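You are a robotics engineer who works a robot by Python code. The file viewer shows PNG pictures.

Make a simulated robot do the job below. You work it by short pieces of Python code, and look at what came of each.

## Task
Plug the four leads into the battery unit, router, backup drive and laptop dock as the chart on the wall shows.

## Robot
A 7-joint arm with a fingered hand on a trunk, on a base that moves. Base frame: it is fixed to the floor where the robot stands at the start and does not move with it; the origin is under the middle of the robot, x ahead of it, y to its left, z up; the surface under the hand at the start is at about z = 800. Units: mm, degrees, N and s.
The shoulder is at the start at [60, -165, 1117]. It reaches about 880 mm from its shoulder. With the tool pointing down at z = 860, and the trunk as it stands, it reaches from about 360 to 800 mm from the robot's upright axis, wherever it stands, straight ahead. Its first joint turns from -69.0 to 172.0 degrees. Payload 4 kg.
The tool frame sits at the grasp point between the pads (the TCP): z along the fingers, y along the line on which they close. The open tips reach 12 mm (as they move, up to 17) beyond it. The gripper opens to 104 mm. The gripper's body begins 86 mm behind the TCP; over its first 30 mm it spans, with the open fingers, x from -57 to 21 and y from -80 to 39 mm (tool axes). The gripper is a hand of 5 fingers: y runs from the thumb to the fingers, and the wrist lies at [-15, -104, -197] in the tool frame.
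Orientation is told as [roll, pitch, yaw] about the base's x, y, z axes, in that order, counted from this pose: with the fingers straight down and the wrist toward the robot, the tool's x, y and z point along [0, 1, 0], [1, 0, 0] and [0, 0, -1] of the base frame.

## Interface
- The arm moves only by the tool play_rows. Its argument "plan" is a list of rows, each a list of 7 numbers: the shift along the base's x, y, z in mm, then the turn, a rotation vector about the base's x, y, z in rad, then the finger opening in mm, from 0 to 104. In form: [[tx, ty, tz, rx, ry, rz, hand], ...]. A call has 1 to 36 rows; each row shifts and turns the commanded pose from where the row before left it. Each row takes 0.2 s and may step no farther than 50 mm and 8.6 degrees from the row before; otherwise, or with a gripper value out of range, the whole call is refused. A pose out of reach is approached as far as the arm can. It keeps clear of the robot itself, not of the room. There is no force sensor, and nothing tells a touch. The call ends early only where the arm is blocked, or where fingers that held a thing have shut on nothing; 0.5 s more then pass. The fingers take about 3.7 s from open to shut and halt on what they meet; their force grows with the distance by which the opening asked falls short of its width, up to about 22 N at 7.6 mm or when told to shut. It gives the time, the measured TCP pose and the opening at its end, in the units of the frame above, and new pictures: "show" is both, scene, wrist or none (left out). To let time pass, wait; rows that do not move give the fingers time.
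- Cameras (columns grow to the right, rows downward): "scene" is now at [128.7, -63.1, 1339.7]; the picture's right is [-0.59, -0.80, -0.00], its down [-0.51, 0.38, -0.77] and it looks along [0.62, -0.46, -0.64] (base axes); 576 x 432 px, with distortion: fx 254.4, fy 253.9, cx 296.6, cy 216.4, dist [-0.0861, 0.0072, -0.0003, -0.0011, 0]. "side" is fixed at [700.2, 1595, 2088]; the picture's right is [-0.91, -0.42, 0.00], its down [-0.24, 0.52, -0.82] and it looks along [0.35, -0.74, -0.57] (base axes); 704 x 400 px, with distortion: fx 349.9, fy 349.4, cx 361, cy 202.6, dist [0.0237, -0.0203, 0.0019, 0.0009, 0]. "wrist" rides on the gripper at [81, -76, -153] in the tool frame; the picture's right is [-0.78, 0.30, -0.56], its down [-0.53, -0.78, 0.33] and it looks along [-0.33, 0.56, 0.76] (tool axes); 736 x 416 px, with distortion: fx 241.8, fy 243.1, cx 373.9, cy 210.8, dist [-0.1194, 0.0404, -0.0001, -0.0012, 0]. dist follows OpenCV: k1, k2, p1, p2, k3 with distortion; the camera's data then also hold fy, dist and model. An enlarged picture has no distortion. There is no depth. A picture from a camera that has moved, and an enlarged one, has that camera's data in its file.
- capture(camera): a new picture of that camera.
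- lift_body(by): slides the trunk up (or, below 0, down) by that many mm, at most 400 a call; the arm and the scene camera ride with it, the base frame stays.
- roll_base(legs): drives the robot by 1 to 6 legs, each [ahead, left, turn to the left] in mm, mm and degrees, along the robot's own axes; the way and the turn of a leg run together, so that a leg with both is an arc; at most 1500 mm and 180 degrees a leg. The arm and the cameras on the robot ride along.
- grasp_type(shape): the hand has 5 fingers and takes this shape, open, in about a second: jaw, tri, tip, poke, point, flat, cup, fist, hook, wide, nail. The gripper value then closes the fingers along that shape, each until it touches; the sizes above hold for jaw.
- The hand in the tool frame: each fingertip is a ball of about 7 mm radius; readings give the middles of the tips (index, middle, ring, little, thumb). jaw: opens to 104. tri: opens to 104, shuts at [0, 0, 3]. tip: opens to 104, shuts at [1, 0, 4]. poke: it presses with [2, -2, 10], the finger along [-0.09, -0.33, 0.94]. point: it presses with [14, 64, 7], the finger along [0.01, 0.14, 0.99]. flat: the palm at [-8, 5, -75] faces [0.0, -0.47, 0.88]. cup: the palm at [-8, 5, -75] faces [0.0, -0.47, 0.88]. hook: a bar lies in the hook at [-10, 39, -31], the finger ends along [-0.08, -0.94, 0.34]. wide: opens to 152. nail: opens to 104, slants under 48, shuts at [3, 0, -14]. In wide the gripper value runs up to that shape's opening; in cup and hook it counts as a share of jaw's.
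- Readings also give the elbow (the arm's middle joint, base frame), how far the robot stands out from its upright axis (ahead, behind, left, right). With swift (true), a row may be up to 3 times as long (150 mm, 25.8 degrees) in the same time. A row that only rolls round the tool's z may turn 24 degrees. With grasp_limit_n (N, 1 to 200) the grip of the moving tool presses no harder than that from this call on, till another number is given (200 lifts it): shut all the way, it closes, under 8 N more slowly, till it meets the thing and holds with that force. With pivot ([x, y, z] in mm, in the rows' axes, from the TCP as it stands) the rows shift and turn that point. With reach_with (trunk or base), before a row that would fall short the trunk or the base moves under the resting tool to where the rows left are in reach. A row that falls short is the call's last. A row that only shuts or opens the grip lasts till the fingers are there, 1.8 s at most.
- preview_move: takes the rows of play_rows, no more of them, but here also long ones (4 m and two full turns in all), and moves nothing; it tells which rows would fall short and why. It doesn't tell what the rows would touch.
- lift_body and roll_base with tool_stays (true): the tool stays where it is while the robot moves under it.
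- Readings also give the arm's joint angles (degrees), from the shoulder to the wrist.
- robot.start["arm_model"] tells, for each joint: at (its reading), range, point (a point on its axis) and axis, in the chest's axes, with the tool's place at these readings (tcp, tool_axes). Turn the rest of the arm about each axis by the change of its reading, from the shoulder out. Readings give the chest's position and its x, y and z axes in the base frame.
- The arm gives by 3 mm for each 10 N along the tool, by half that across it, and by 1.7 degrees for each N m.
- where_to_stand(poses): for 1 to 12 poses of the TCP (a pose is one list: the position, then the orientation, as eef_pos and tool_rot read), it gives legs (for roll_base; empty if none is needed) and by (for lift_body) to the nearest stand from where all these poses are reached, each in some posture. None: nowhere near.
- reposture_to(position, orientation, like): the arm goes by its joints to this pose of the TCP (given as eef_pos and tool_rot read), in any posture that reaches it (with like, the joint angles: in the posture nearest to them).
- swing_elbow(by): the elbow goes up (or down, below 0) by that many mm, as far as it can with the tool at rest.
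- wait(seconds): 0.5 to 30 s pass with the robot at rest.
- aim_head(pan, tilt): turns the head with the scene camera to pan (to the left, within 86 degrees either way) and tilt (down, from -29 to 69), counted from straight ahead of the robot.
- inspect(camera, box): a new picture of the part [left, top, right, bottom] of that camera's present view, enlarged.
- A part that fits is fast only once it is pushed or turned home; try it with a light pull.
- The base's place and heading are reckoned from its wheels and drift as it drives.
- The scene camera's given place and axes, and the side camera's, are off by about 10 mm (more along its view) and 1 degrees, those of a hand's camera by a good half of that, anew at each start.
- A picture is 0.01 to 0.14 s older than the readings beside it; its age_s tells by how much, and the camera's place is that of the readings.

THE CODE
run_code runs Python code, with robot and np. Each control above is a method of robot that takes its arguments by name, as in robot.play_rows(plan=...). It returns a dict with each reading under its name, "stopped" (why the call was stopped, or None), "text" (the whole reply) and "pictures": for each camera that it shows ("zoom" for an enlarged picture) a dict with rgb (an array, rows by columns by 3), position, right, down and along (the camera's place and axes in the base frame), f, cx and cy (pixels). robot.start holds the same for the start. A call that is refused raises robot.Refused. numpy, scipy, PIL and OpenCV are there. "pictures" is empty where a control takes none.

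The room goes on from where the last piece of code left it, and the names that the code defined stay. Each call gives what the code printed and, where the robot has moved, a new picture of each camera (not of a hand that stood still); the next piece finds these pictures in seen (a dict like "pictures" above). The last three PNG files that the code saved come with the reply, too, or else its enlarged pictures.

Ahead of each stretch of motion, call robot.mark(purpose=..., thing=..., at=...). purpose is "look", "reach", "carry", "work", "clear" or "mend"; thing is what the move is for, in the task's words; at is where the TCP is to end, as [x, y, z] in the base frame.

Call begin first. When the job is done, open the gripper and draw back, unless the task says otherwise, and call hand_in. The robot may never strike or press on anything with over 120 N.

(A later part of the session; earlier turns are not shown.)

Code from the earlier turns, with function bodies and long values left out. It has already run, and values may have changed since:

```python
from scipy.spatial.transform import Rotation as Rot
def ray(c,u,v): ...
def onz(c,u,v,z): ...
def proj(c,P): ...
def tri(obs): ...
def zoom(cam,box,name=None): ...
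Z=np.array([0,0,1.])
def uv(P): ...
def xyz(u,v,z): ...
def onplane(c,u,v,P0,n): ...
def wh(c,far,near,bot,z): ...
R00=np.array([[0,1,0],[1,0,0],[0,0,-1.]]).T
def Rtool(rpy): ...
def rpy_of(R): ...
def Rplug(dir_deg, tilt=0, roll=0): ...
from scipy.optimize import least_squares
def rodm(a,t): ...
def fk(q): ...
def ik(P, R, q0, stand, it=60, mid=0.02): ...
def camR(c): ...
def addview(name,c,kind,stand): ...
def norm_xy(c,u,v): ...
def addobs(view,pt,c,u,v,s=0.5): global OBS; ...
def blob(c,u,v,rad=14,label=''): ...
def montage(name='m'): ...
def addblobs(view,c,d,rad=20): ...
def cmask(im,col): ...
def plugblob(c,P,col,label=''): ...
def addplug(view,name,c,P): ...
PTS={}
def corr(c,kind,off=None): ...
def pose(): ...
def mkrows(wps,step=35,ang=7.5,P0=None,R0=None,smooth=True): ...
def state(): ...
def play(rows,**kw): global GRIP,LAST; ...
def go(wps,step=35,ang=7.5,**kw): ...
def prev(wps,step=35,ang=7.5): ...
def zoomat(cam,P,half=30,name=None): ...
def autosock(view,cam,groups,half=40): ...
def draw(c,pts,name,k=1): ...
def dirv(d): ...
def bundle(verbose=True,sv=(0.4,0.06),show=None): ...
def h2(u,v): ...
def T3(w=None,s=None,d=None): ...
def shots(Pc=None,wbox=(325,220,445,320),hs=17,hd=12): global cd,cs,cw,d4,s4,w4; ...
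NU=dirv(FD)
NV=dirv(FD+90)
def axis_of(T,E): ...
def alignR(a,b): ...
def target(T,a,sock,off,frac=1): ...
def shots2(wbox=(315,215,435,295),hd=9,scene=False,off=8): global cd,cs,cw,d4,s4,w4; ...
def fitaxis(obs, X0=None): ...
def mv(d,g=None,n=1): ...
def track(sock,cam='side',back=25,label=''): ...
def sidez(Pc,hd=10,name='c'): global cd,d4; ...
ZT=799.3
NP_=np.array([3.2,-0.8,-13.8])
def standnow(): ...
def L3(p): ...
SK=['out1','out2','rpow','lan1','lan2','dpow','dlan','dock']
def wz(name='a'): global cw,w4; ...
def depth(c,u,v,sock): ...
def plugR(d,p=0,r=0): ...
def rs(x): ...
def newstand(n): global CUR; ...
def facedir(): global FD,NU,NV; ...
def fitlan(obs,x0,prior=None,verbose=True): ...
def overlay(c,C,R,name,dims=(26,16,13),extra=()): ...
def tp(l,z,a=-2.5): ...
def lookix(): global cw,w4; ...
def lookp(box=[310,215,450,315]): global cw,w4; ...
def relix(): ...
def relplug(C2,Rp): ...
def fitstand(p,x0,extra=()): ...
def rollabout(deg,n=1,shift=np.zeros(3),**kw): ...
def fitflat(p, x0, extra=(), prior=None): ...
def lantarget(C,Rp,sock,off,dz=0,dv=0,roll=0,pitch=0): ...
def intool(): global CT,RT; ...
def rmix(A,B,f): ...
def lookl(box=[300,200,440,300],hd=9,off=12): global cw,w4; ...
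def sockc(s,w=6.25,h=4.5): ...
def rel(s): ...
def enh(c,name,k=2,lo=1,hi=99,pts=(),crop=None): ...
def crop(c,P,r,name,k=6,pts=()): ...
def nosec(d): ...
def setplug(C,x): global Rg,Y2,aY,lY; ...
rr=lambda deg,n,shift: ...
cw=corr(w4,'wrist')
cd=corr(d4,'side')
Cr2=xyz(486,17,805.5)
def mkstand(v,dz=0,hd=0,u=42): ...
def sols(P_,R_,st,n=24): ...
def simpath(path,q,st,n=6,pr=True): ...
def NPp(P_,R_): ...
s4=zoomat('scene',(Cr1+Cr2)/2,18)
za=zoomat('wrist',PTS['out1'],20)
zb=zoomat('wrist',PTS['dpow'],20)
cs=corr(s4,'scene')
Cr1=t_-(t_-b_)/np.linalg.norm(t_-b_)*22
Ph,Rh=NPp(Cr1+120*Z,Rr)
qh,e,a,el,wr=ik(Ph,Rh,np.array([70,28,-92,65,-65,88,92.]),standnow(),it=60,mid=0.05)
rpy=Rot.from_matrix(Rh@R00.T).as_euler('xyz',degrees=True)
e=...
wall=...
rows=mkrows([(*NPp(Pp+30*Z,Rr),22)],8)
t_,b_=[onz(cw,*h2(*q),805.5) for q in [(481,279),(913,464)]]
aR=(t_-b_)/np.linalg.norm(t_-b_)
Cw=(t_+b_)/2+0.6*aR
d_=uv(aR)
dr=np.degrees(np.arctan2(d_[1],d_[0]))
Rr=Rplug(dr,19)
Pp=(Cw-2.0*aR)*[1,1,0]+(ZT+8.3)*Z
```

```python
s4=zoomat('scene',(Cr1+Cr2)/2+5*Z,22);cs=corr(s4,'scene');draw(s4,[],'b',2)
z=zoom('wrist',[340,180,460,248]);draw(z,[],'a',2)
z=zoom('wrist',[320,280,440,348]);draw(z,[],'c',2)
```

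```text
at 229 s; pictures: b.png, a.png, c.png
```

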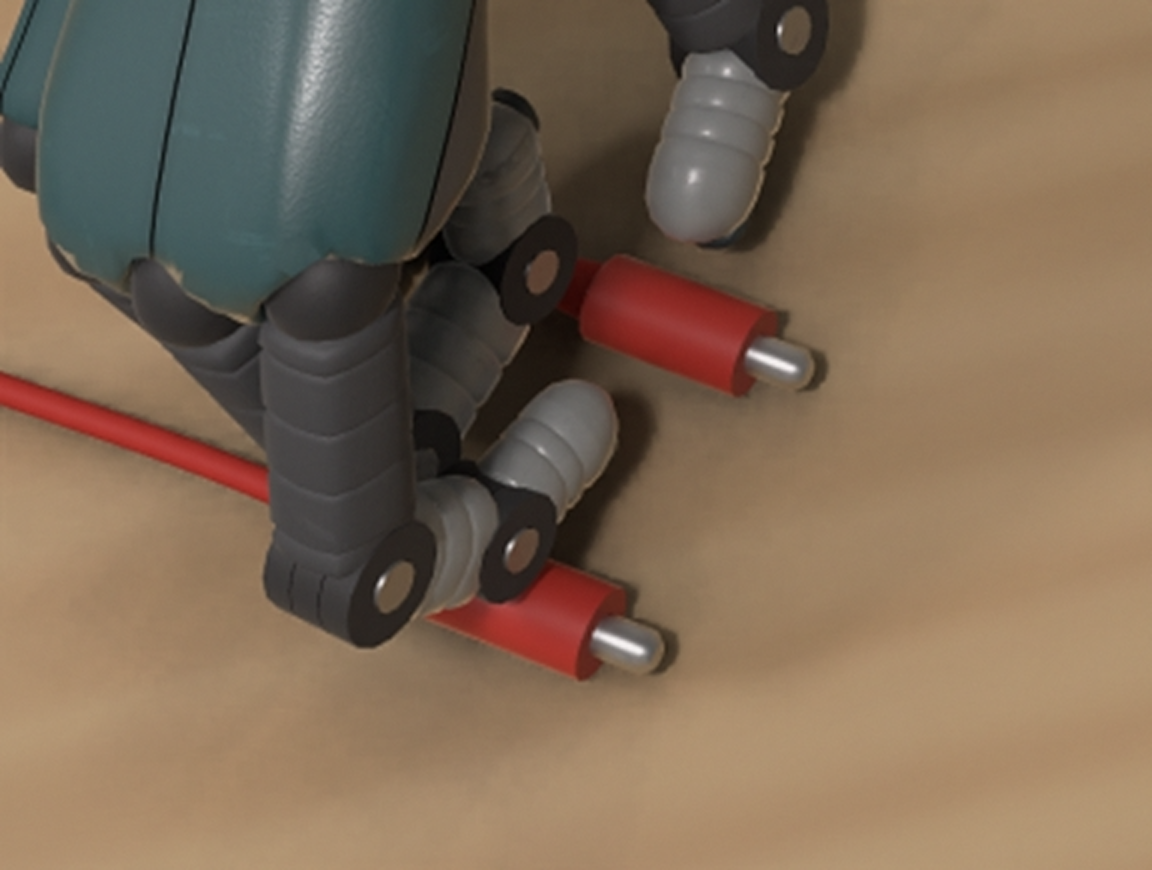

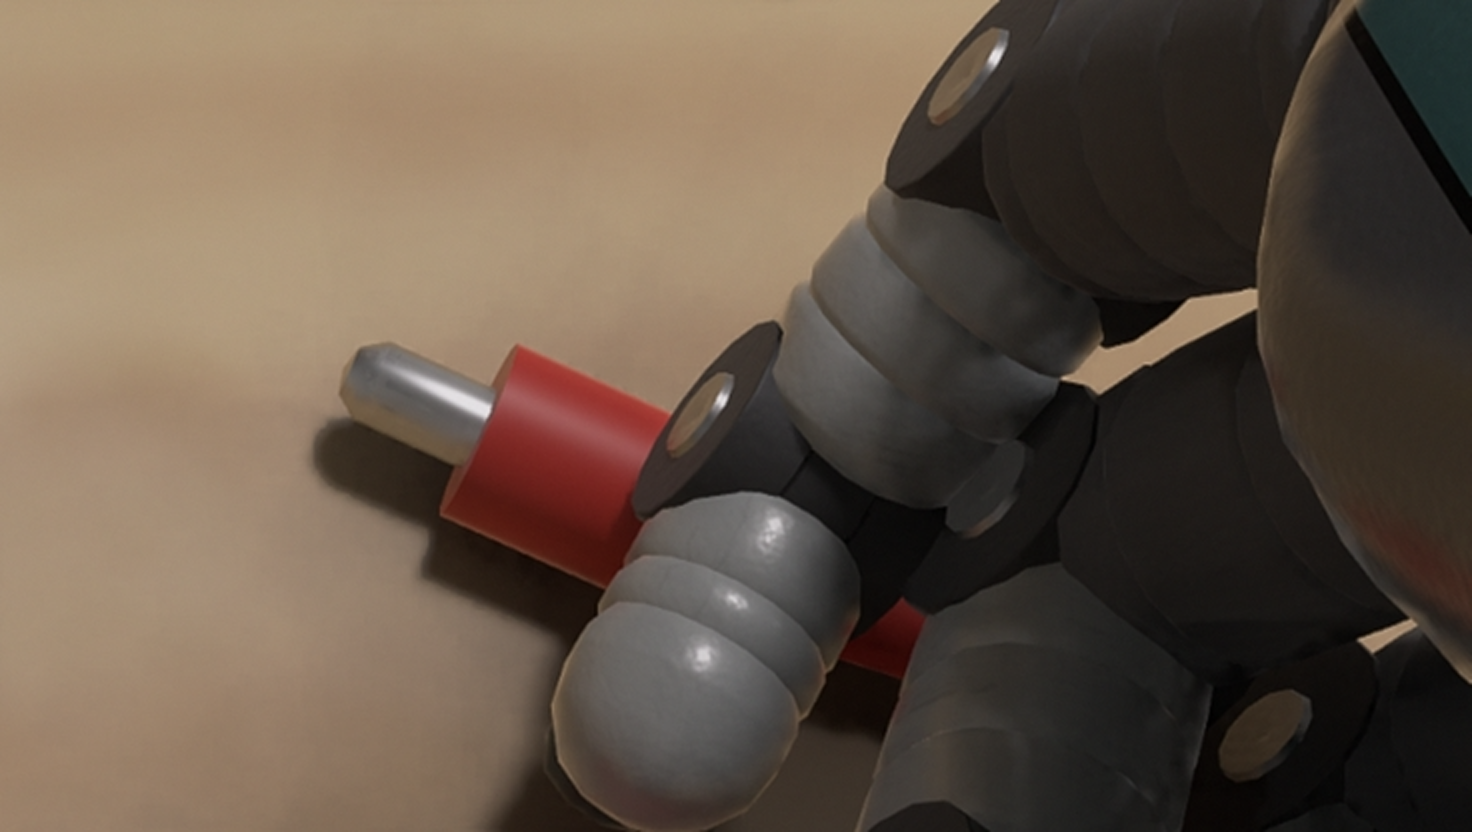

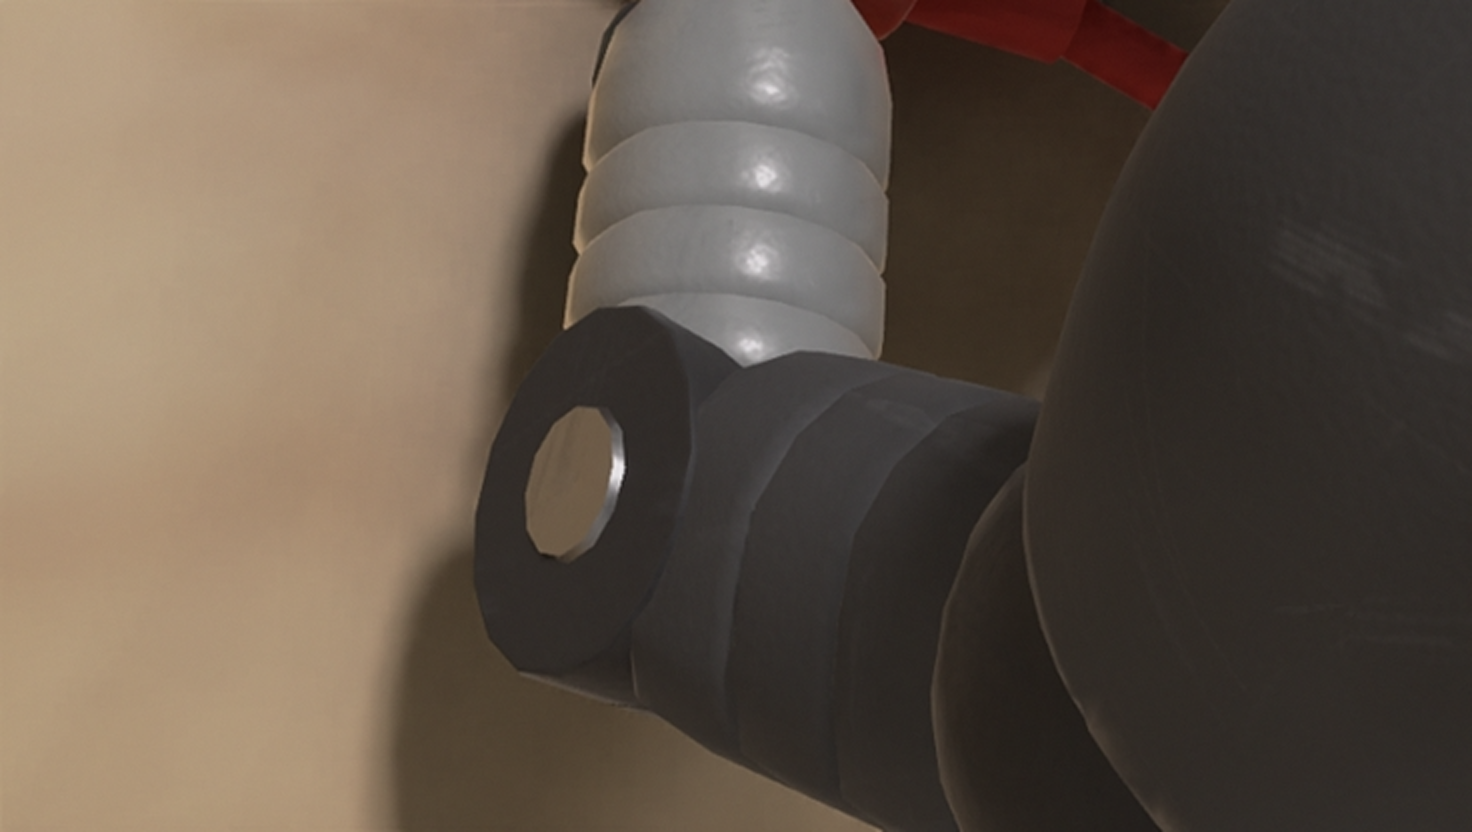

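```python
lR=np.cross(Z,aR)
robot.mark(purpose='mend',thing='red lead, first plug',at=L3(NPp(Pp,Rr)[0]))
play(mv(8.5*Z)+mv(5*lR)+mv(-4*Z)+mv(-4*Z-1*lR))
P,R=pose();print('NP',uv(P+R@NP_),uv(Pp))
s4=zoomat('scene',(Cr1+Cr2)/2+5*Z,22);cs=corr(s4,'scene');draw(s4,[],'b',2)
w4=zoom('wrist',[315,215,455,315]);draw(w4,[],'a',2)
```

```text
t 230.4 stopped None uvz [520.   -4.4 795.2] rot [19.1, 0.1, 124.5] gap 21.8 tips [1.8, 18.5, -12.8] [1.6, -18.8, -14.7] q [63.8, 19.5, -94.4, 49.8, -64.8, 85.1, 85.4] elbow [ 462.4 -218.8 1123.6] base [6.8, -103.7, -0.4] chest [7.1, -109.3, 1268.1]
NP [521.5  -3.6 809.3] [518.7  -0.5 807.6]
at 231 s; pictures: scene, wrist, side, b.png, a.png
```

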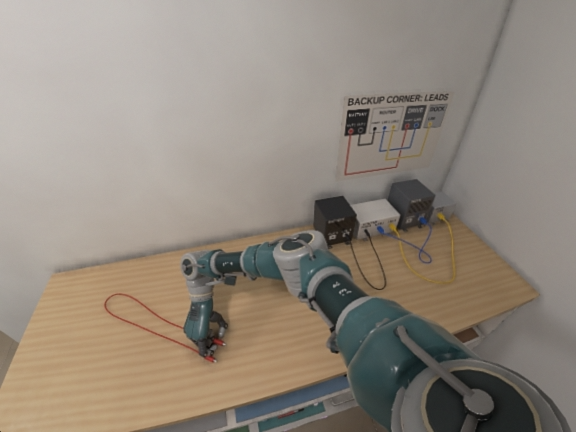

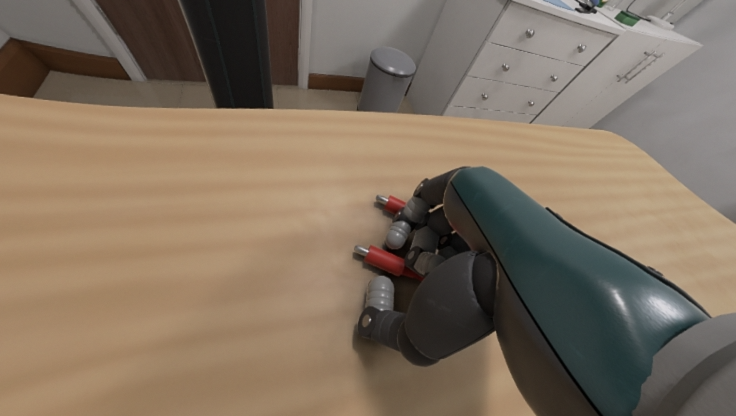

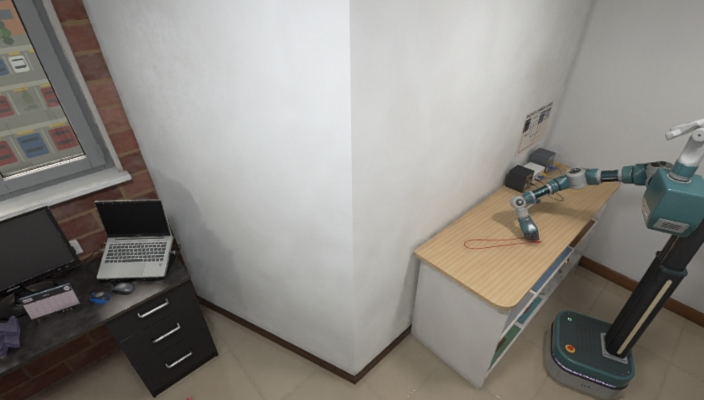

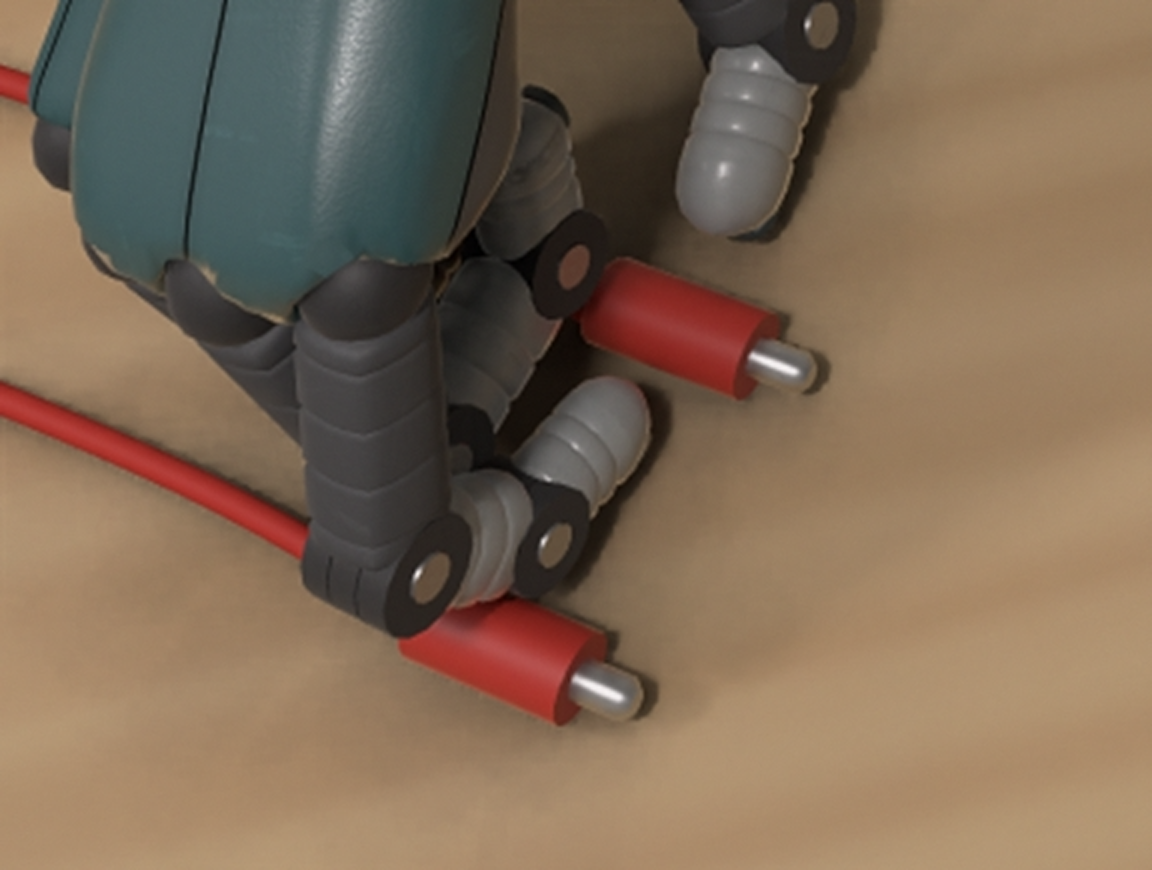

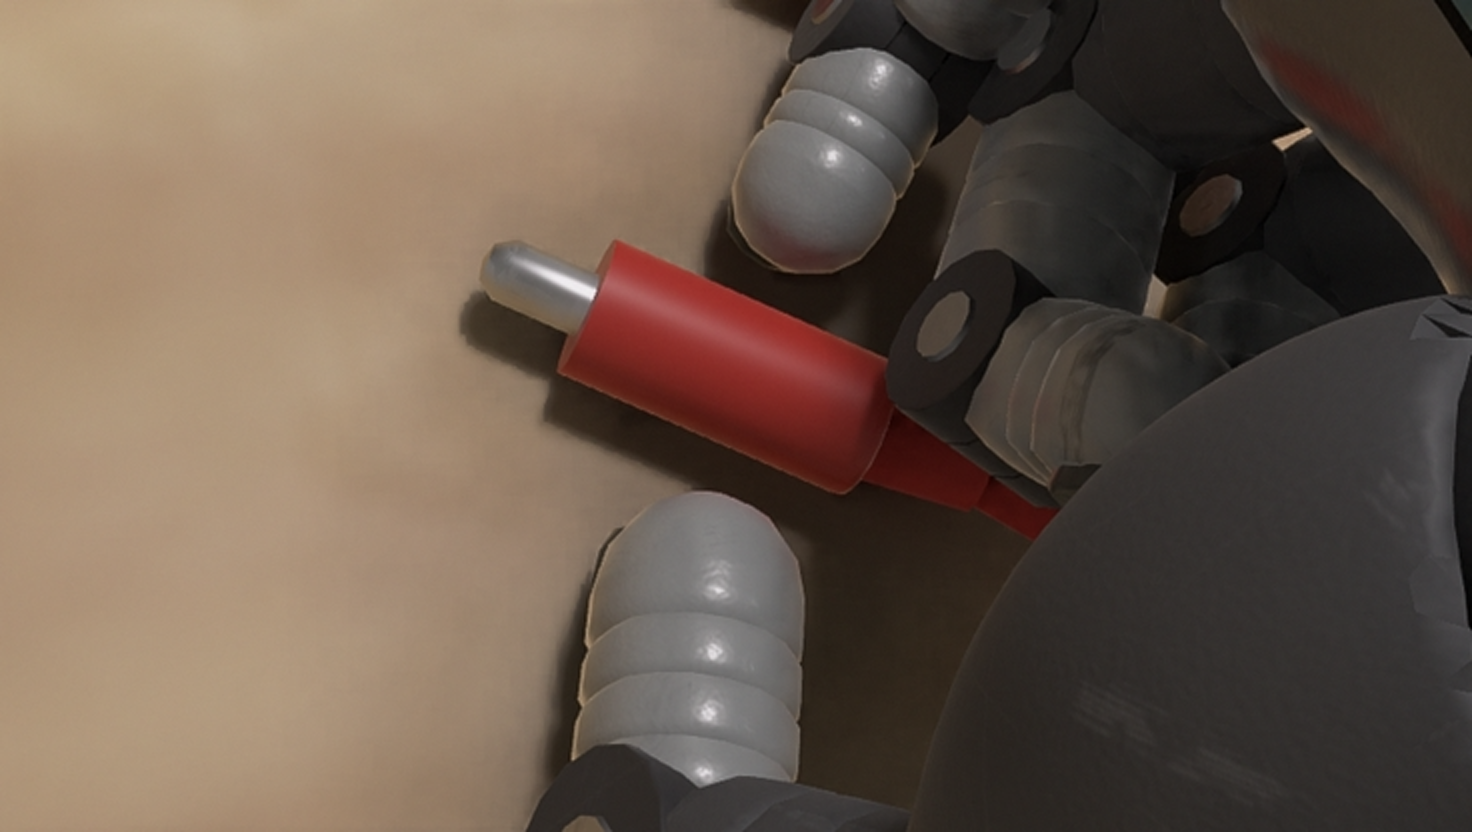

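```python
robot.mark(purpose='reach',thing='red lead, first plug',at=L3(NPp(Pp,Rr)[0]))
play(mv(-3.5*lR-1.2*Z-0.8*aR)+mv(0*Z)+mv(0*Z,0)+mv(0*Z,0),grasp_limit_n=8)
P,R=pose();print('NP',uv(P+R@NP_))
w4=zoom('wrist',[315,215,455,315]);draw(w4,[],'c',2)
robot.mark(purpose='carry',thing='red lead, first plug, to battery OUT 1',at=L3(PTS['out1']-35*NU-13*Z))
play(mv(4*Z)+mv(8*Z)+mv(8*Z)+mv(8*Z))
P,R=pose()
s4=zoomat('scene',P+R@NP_,16);cs=corr(s4,'scene');draw(s4,[],'b',2)
w4=zoom('wrist',[315,215,455,315]);cw=corr(w4,'wrist');draw(w4,[],'a',2)
```

```text
t 232.8 stopped None uvz [518.1  -0.7 794.4] rot [19.1, 0.1, 124.5] gap 5.2 tips [3.7, 8.2, -12.7] [1.4, -13.5, -14.2] q [63.6, 19.2, -94.5, 49.8, -64.9, 84.9, 85.7] elbow [ 463.7 -216.7 1119.9] base [6.8, -103.7, -0.5] chest [7.0, -109.3, 1268.1]
NP [519.6   0.1 808.5]
t 234.0 stopped None uvz [517.1  -0.8 823.2] rot [19.0, 0.1, 124.5] gap 5.2 tips [3.7, 8.2, -12.7] [1.4, -13.5, -14.2] q [66.0, 21.9, -94.0, 55.6, -64.5, 85.6, 89.2] elbow [ 468.7 -231.7 1134.9] base [6.8, -103.7, -0.4] chest [7.0, -109.4, 1268.1]
at 234 s; pictures: scene, wrist, side, c.png, b.png, a.png
```

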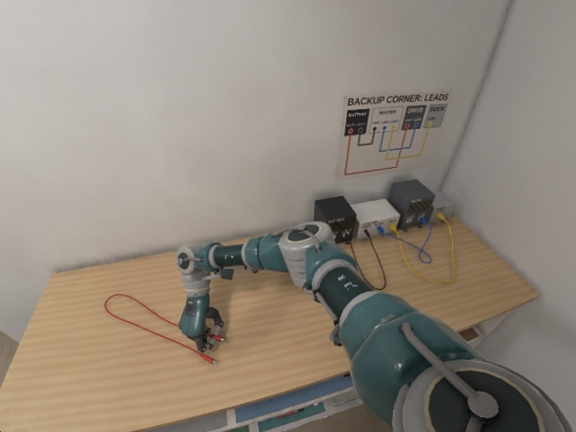

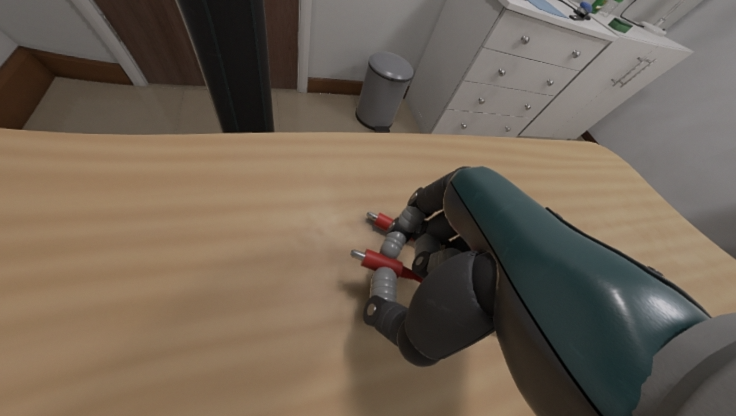

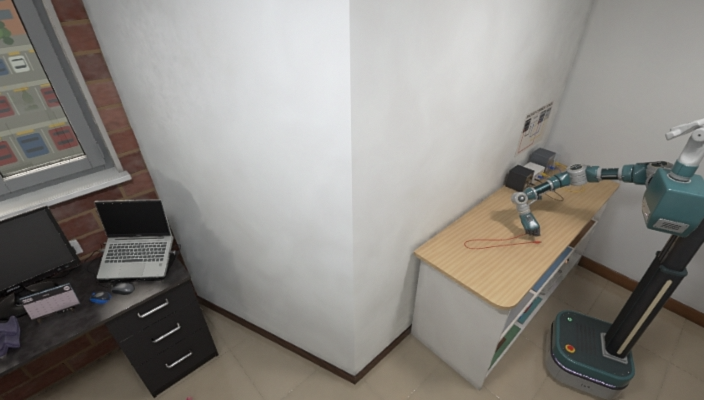

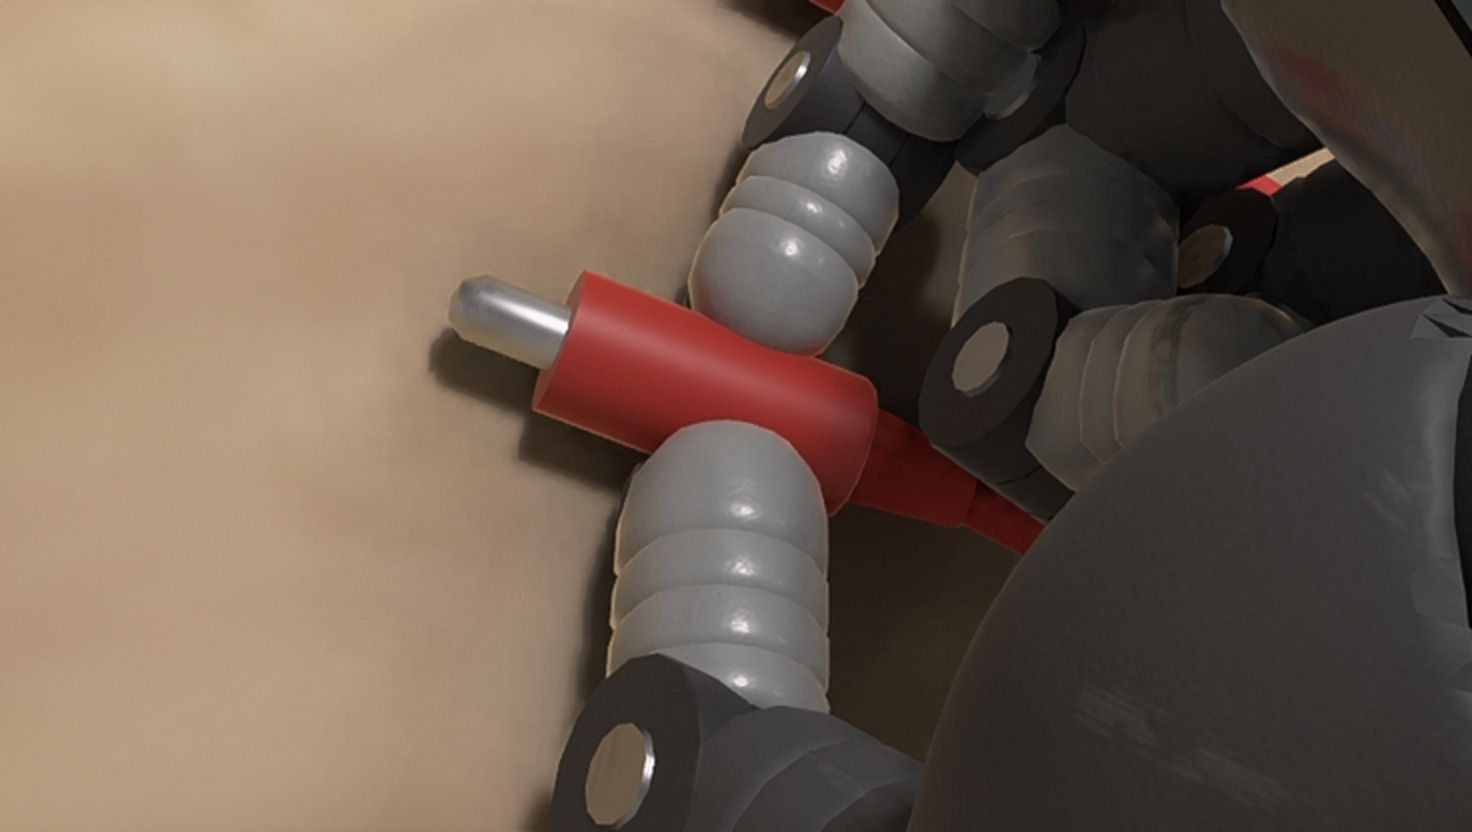

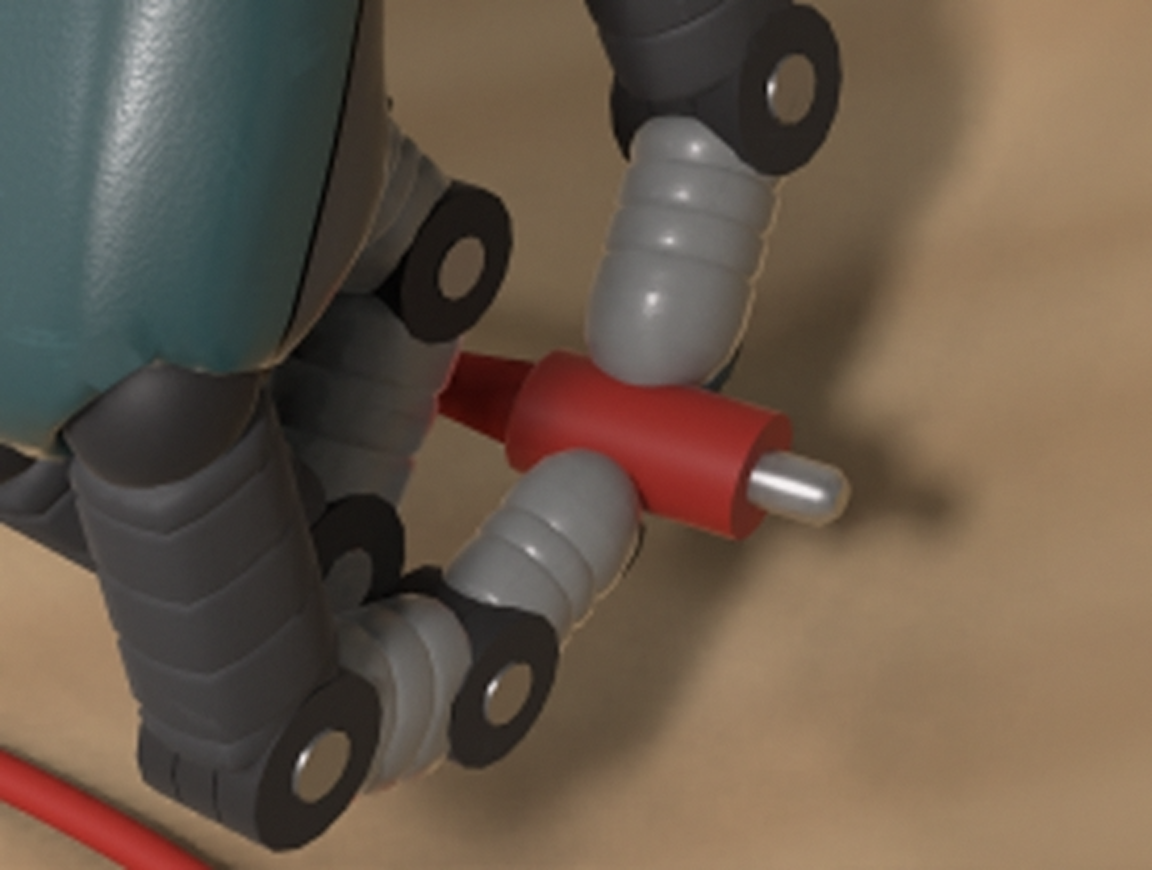

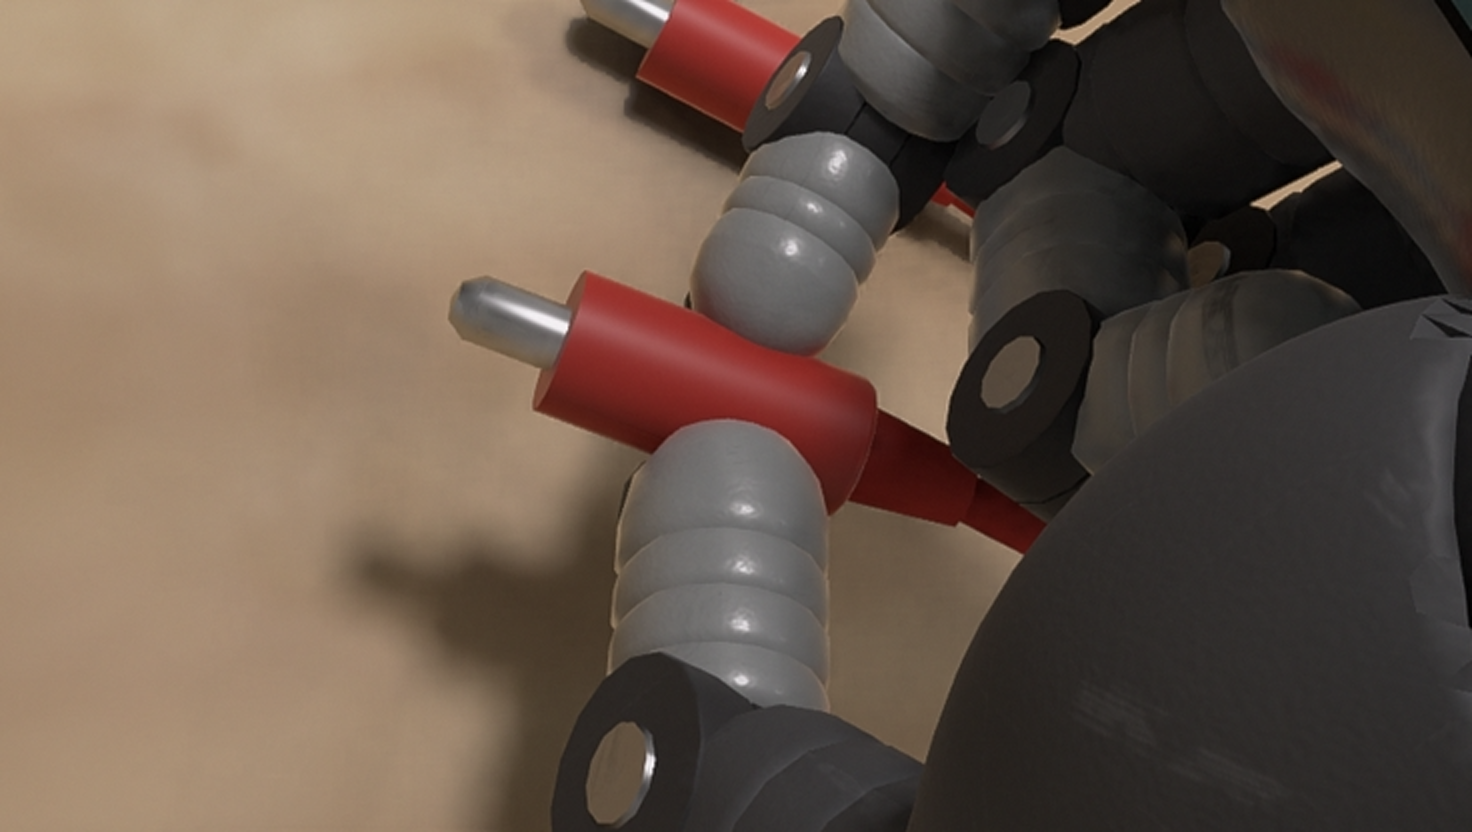

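```python
def fitax(obs,d0):
    P,R=pose();x0=np.r_[P+R@NP_+22*dirv(d0),d0,0]
    def ax(x):return dirv(x[3])*np.cos(np.radians(x[4]))+Z*np.sin(np.radians(x[4]))
    def res(x):return np.concatenate([(proj(c,x[:3]-d*ax(x))-h2(u,v))/s*2 for c,d,u,v,s in obs])
    s=least_squares(res,x0);sd=np.sqrt(np.diag(np.linalg.pinv(s.jac.T@s.jac)))
    print('tip',uv(s.x[:3]),'dir,pitch',s.x[3:],'sd',sd,'res',s.fun,'in tool',R.T@(s.x[:3]-P),(R.T@ax(s.x)).round(3).tolist());return s.x[:3],ax(s.x)
T,a=fitax([(cw,0,452,298,3),(cw,9,560,340,3),(cw,45.2,968,501,3),(cs,0,842,498,4),(cs,9,762,475,4),(cs,45.2,447,380,5)],-122)
Pt,Rt=target(T,a,'out1',14)
P,R=pose();print(uv(Pt),Rot.from_matrix(Rt@R00.T).as_euler('xyz',degrees=True))
wps=[(*NPp(xyz(525,-40,880),Rplug(-115,19,5)),None,25),NPp(xyz(560,-160,900),Rplug(-75,16,12)),NPp(xyz(620,-310,900),Rplug(-30,18,8)),(Pt-50*NU+22*Z+12*NV,Rt),(Pt-15*NU+3*Z,Rt,None,20),(Pt,Rt,None,10)]
rows=mkrows(wps,32,6.5);t=robot.preview_move(plan=rows)['text'];print(t,len(rows))
```

```text
tip [505.7 -21.7 835.8] dir,pitch [-122.9   -0.5] sd [0.2 0.2 0.4 0.4 0.9] res [-1.1  0.7 -2.7  0.1 -2.5 -0.7 -3.9 -0.  -3.7 -0.7 -3.1 -2.1] in tool [26.5 -2.6 -4.2] [0.942, -0.033, 0.334]
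[ 725.6 -426.6  832.8] [  19.5    1.1 -113.2]
every row is in reach
fingertips at the last pose, as now bent (base frame): [[524.0, -663.0, 845.0], [503.0, -643.0, 884.0], [487.0, -634.0, 885.0], [476.0, -628.0, 885.0], [530.0, -642.0, 847.0]] 26
at 234 s; pictures: scene, wrist, side
```

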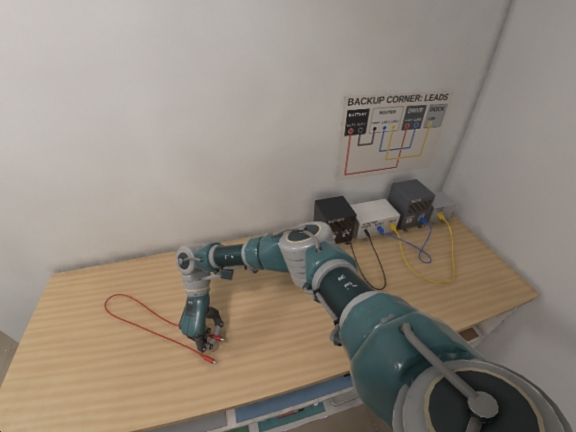

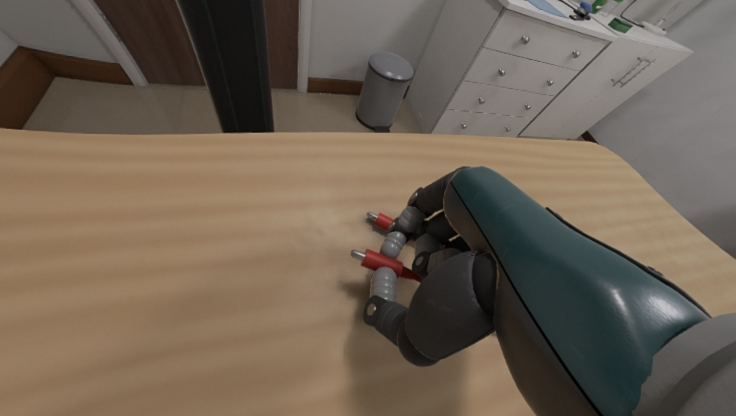

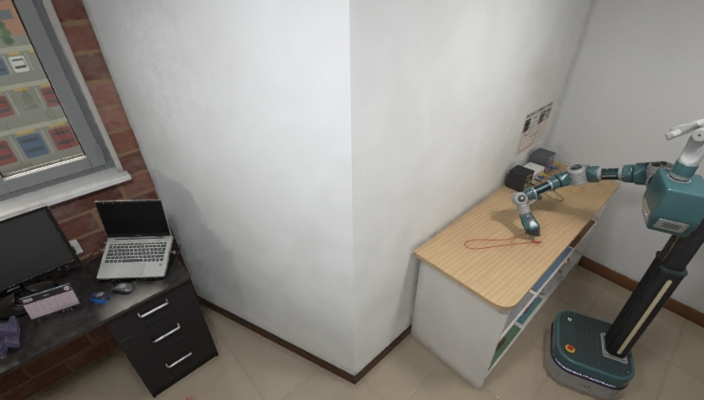

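```python
P,R=pose()
cwf=corr(zoom('wrist',[380,165,460,210]),'wrist')
for nm,w_,s_ in (('DIP',(cw,*h2(789,80)),(cs,*h2(510,692))),('PIP',(corr(seen['wrist'],'wrist'),414,197),(cs,*h2(325,765)))):
    X,e=tri([w_,s_]);q_=X-T;print(nm,'a %.1f l %.1f z %.1f'%(q_@a,q_@np.cross(Z,a),q_[2]),e)
def rolled(Pt,Rt,sock,deg):
    Q=Rot.from_rotvec(np.radians(deg)*NU).as_matrix();return PTS[sock]+Q@(Pt-PTS[sock]),Q@Rt
Pt,Rt=rolled(*target(T,a,'out1',14),'out1',-8)
wps=[(*NPp(xyz(525,-40,880),Rplug(-115,19,5)),None,25),NPp(xyz(560,-160,900),Rplug(-75,16,10)),NPp(xyz(620,-310,900),Rplug(-30,18,3)),(Pt-50*NU+22*Z+12*NV,Rt),(Pt-15*NU+3*Z,Rt,None,20),(Pt,Rt,None,10)]
rows=mkrows(wps+[(Pt+35*NU,Rt)],32,6.5);t=robot.preview_move(plan=rows)['text'];print(t,len(rows))
def lookb(box=[305,205,445,305]):
    global w4,cw,s4,cs
    P,R=pose();Pc=P+R@NP_+15*NU
    w4=zoom('wrist',box);cw=corr(w4,'wrist');draw(w4,[],'a',2)
    s4=zoomat('scene',Pc,16);cs=corr(s4,'scene');draw(s4,[],'b',2);sidez(Pc,9)
if 'every row' in t:
    go(wps,32,6.5,grasp_limit_n=14);lookb()
```

```text
DIP a -19.6 l -27.4 z 5.9 [1.2, 1.2]
PIP a -25.3 l -43.3 z 24.0 [1.2, 1.2]
every row is in reach
fingertips at the last pose, as now bent (base frame): [[557.0, -675.0, 846.0], [538.0, -650.0, 884.0], [521.0, -642.0, 884.0], [510.0, -636.0, 884.0], [562.0, -655.0, 845.0]] 27
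t 239.5 stopped None uvz [ 726.1 -429.2  830.6] rot [19.8, -7.0, -113.4] gap 3.5 tips [6.0, 7.8, -13.4] [3.7, -12.2, -14.9] q [78.3, 55.5, -122.5, 70.9, -130.1, 72.7, -21.4] elbow [ 437.7 -414.5 1213.5] base [6.8, -103.7, -0.5] chest [9.0, -110.0, 1264.7]
 err [ 0.51 -0.78 -2.54] [-0.08 -0.04 -0.14]
at 240 s; pictures: scene, wrist, side, a.png, b.png, c.png
```

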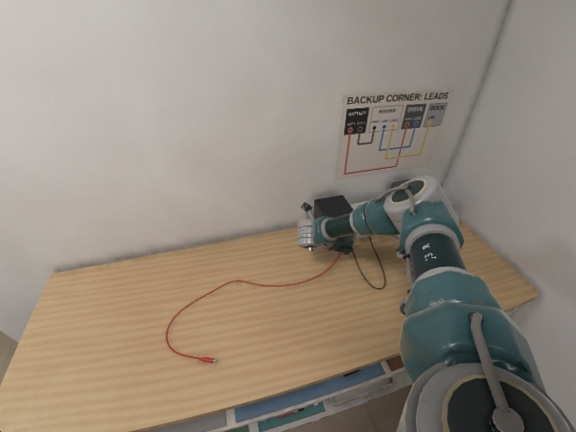

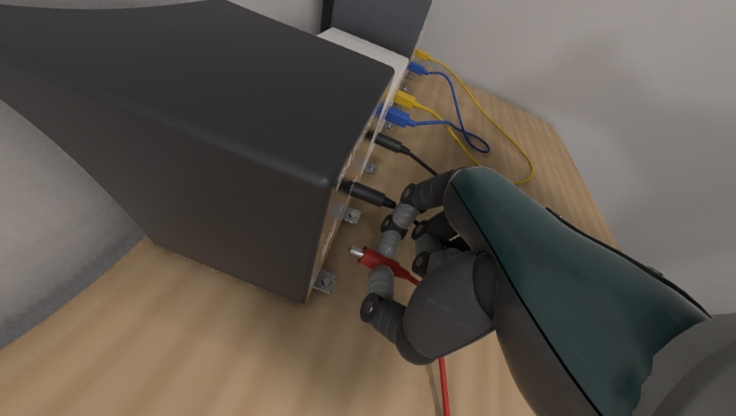

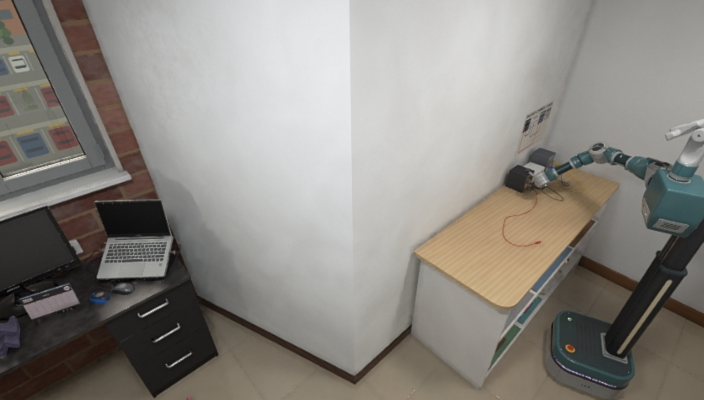

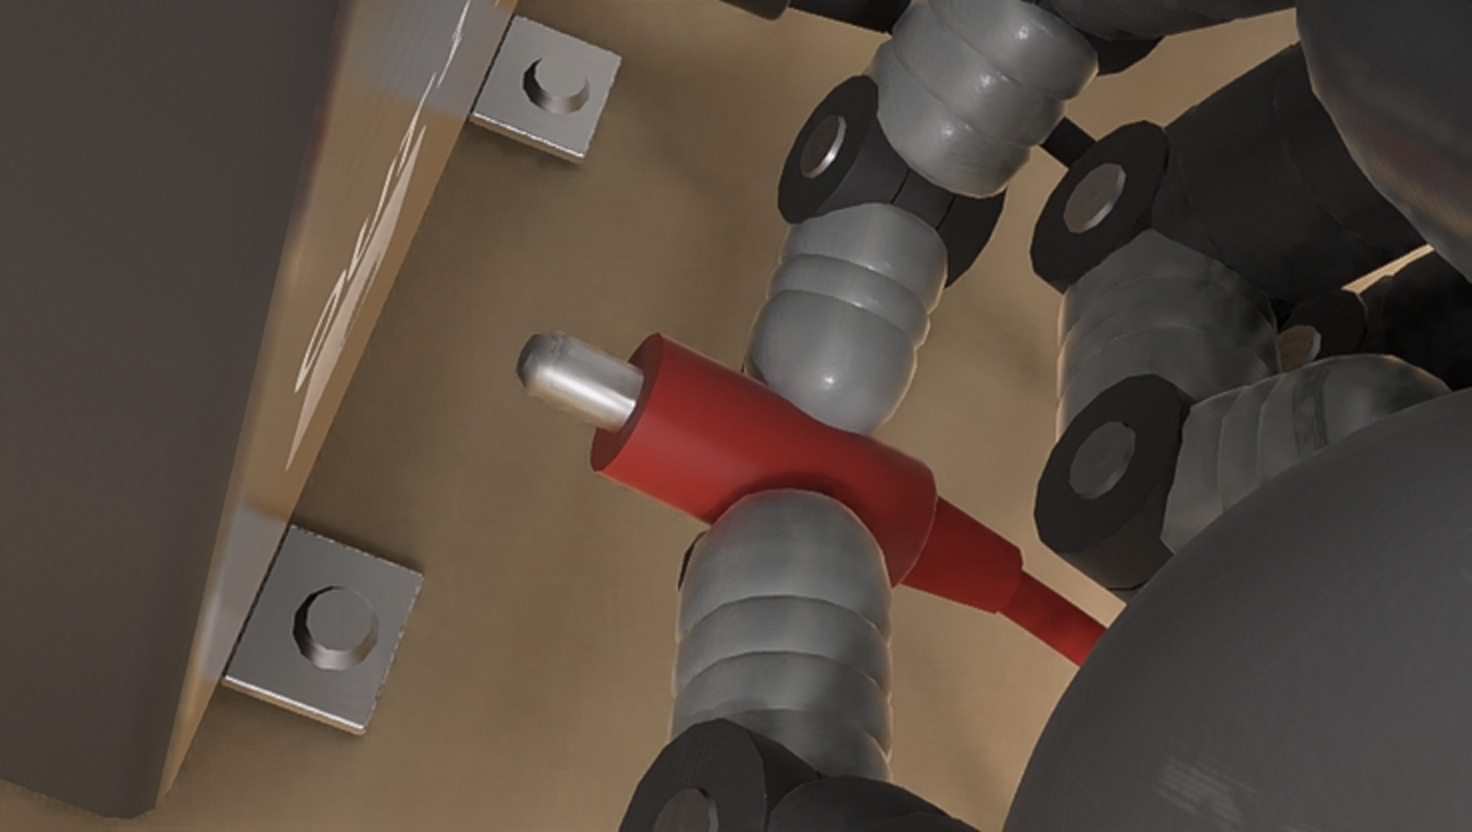

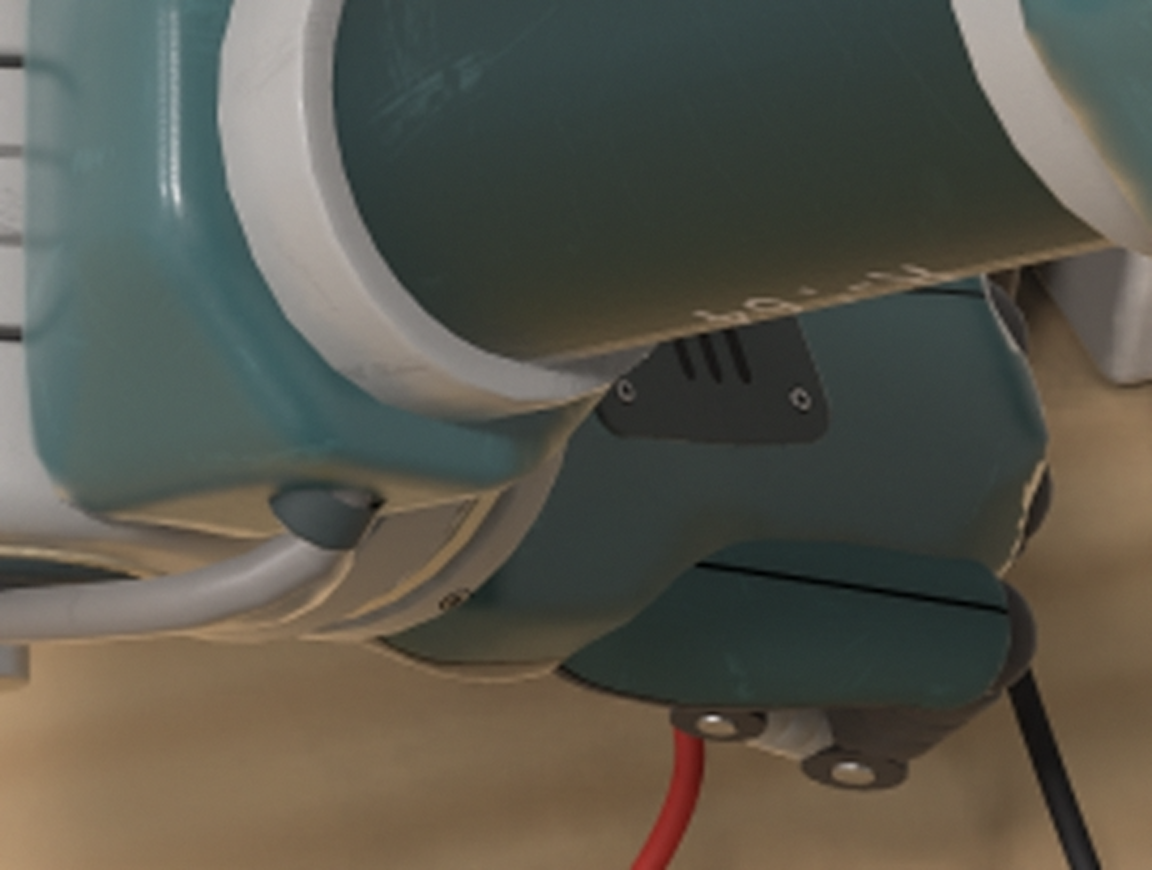

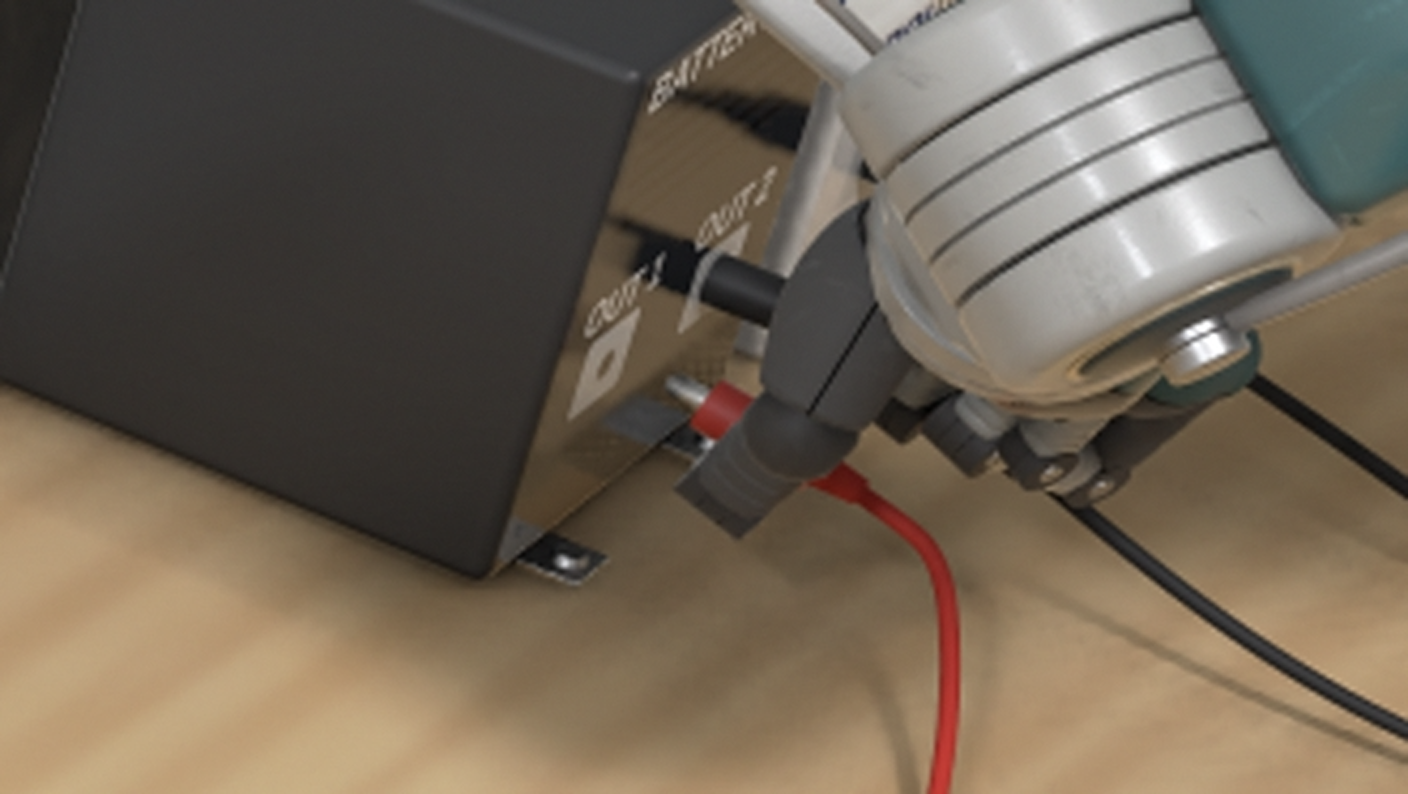

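```python
T,a=fitax([(cw,0,523,357,3),(cw,9,627,403,3),(cw,45.2,1010,580,3),(cd,0,668,382,3),(cd,9,708,407,4),(cd,45.2,861,492,3)],0)
S_=tri([(cw,*h2(353,310)),(cd,*h2(605,364))]);print(uv(S_[0]),S_[1],uv(PTS['out1']))
PTS['out1']=S_[0]
def relb(s):
    q=T-PTS[s];print('tip rel socket: along %.1f left %.1f up %.1f'%(q@NU,q@NV,q[2]))
relb('out1')
z=corr(zoom('wrist',[315,215,385,255]),'wrist');enh(z,'a',pts=[PTS['out1']])
```

```text
tip [ 749.7 -425.2  847.2] dir,pitch [0.3 8.9] sd [0.2 0.5 0.8 0.8 1. ] res [ 0.7 -0.1 -0.5  0.1 -0.4  0.1 -0.2  0.4 -0.4 -0.6  0.9 -0.5] in tool [27.8 -3.  -8.1] [0.983, -0.033, 0.183]
[ 763.3 -424.4  846.4] [0.4, 0.4] [ 763.2 -425.5  845.6]
tip rel socket: along -13.6 left -1.0 up 0.8
at 240 s; pictures: a.png
```

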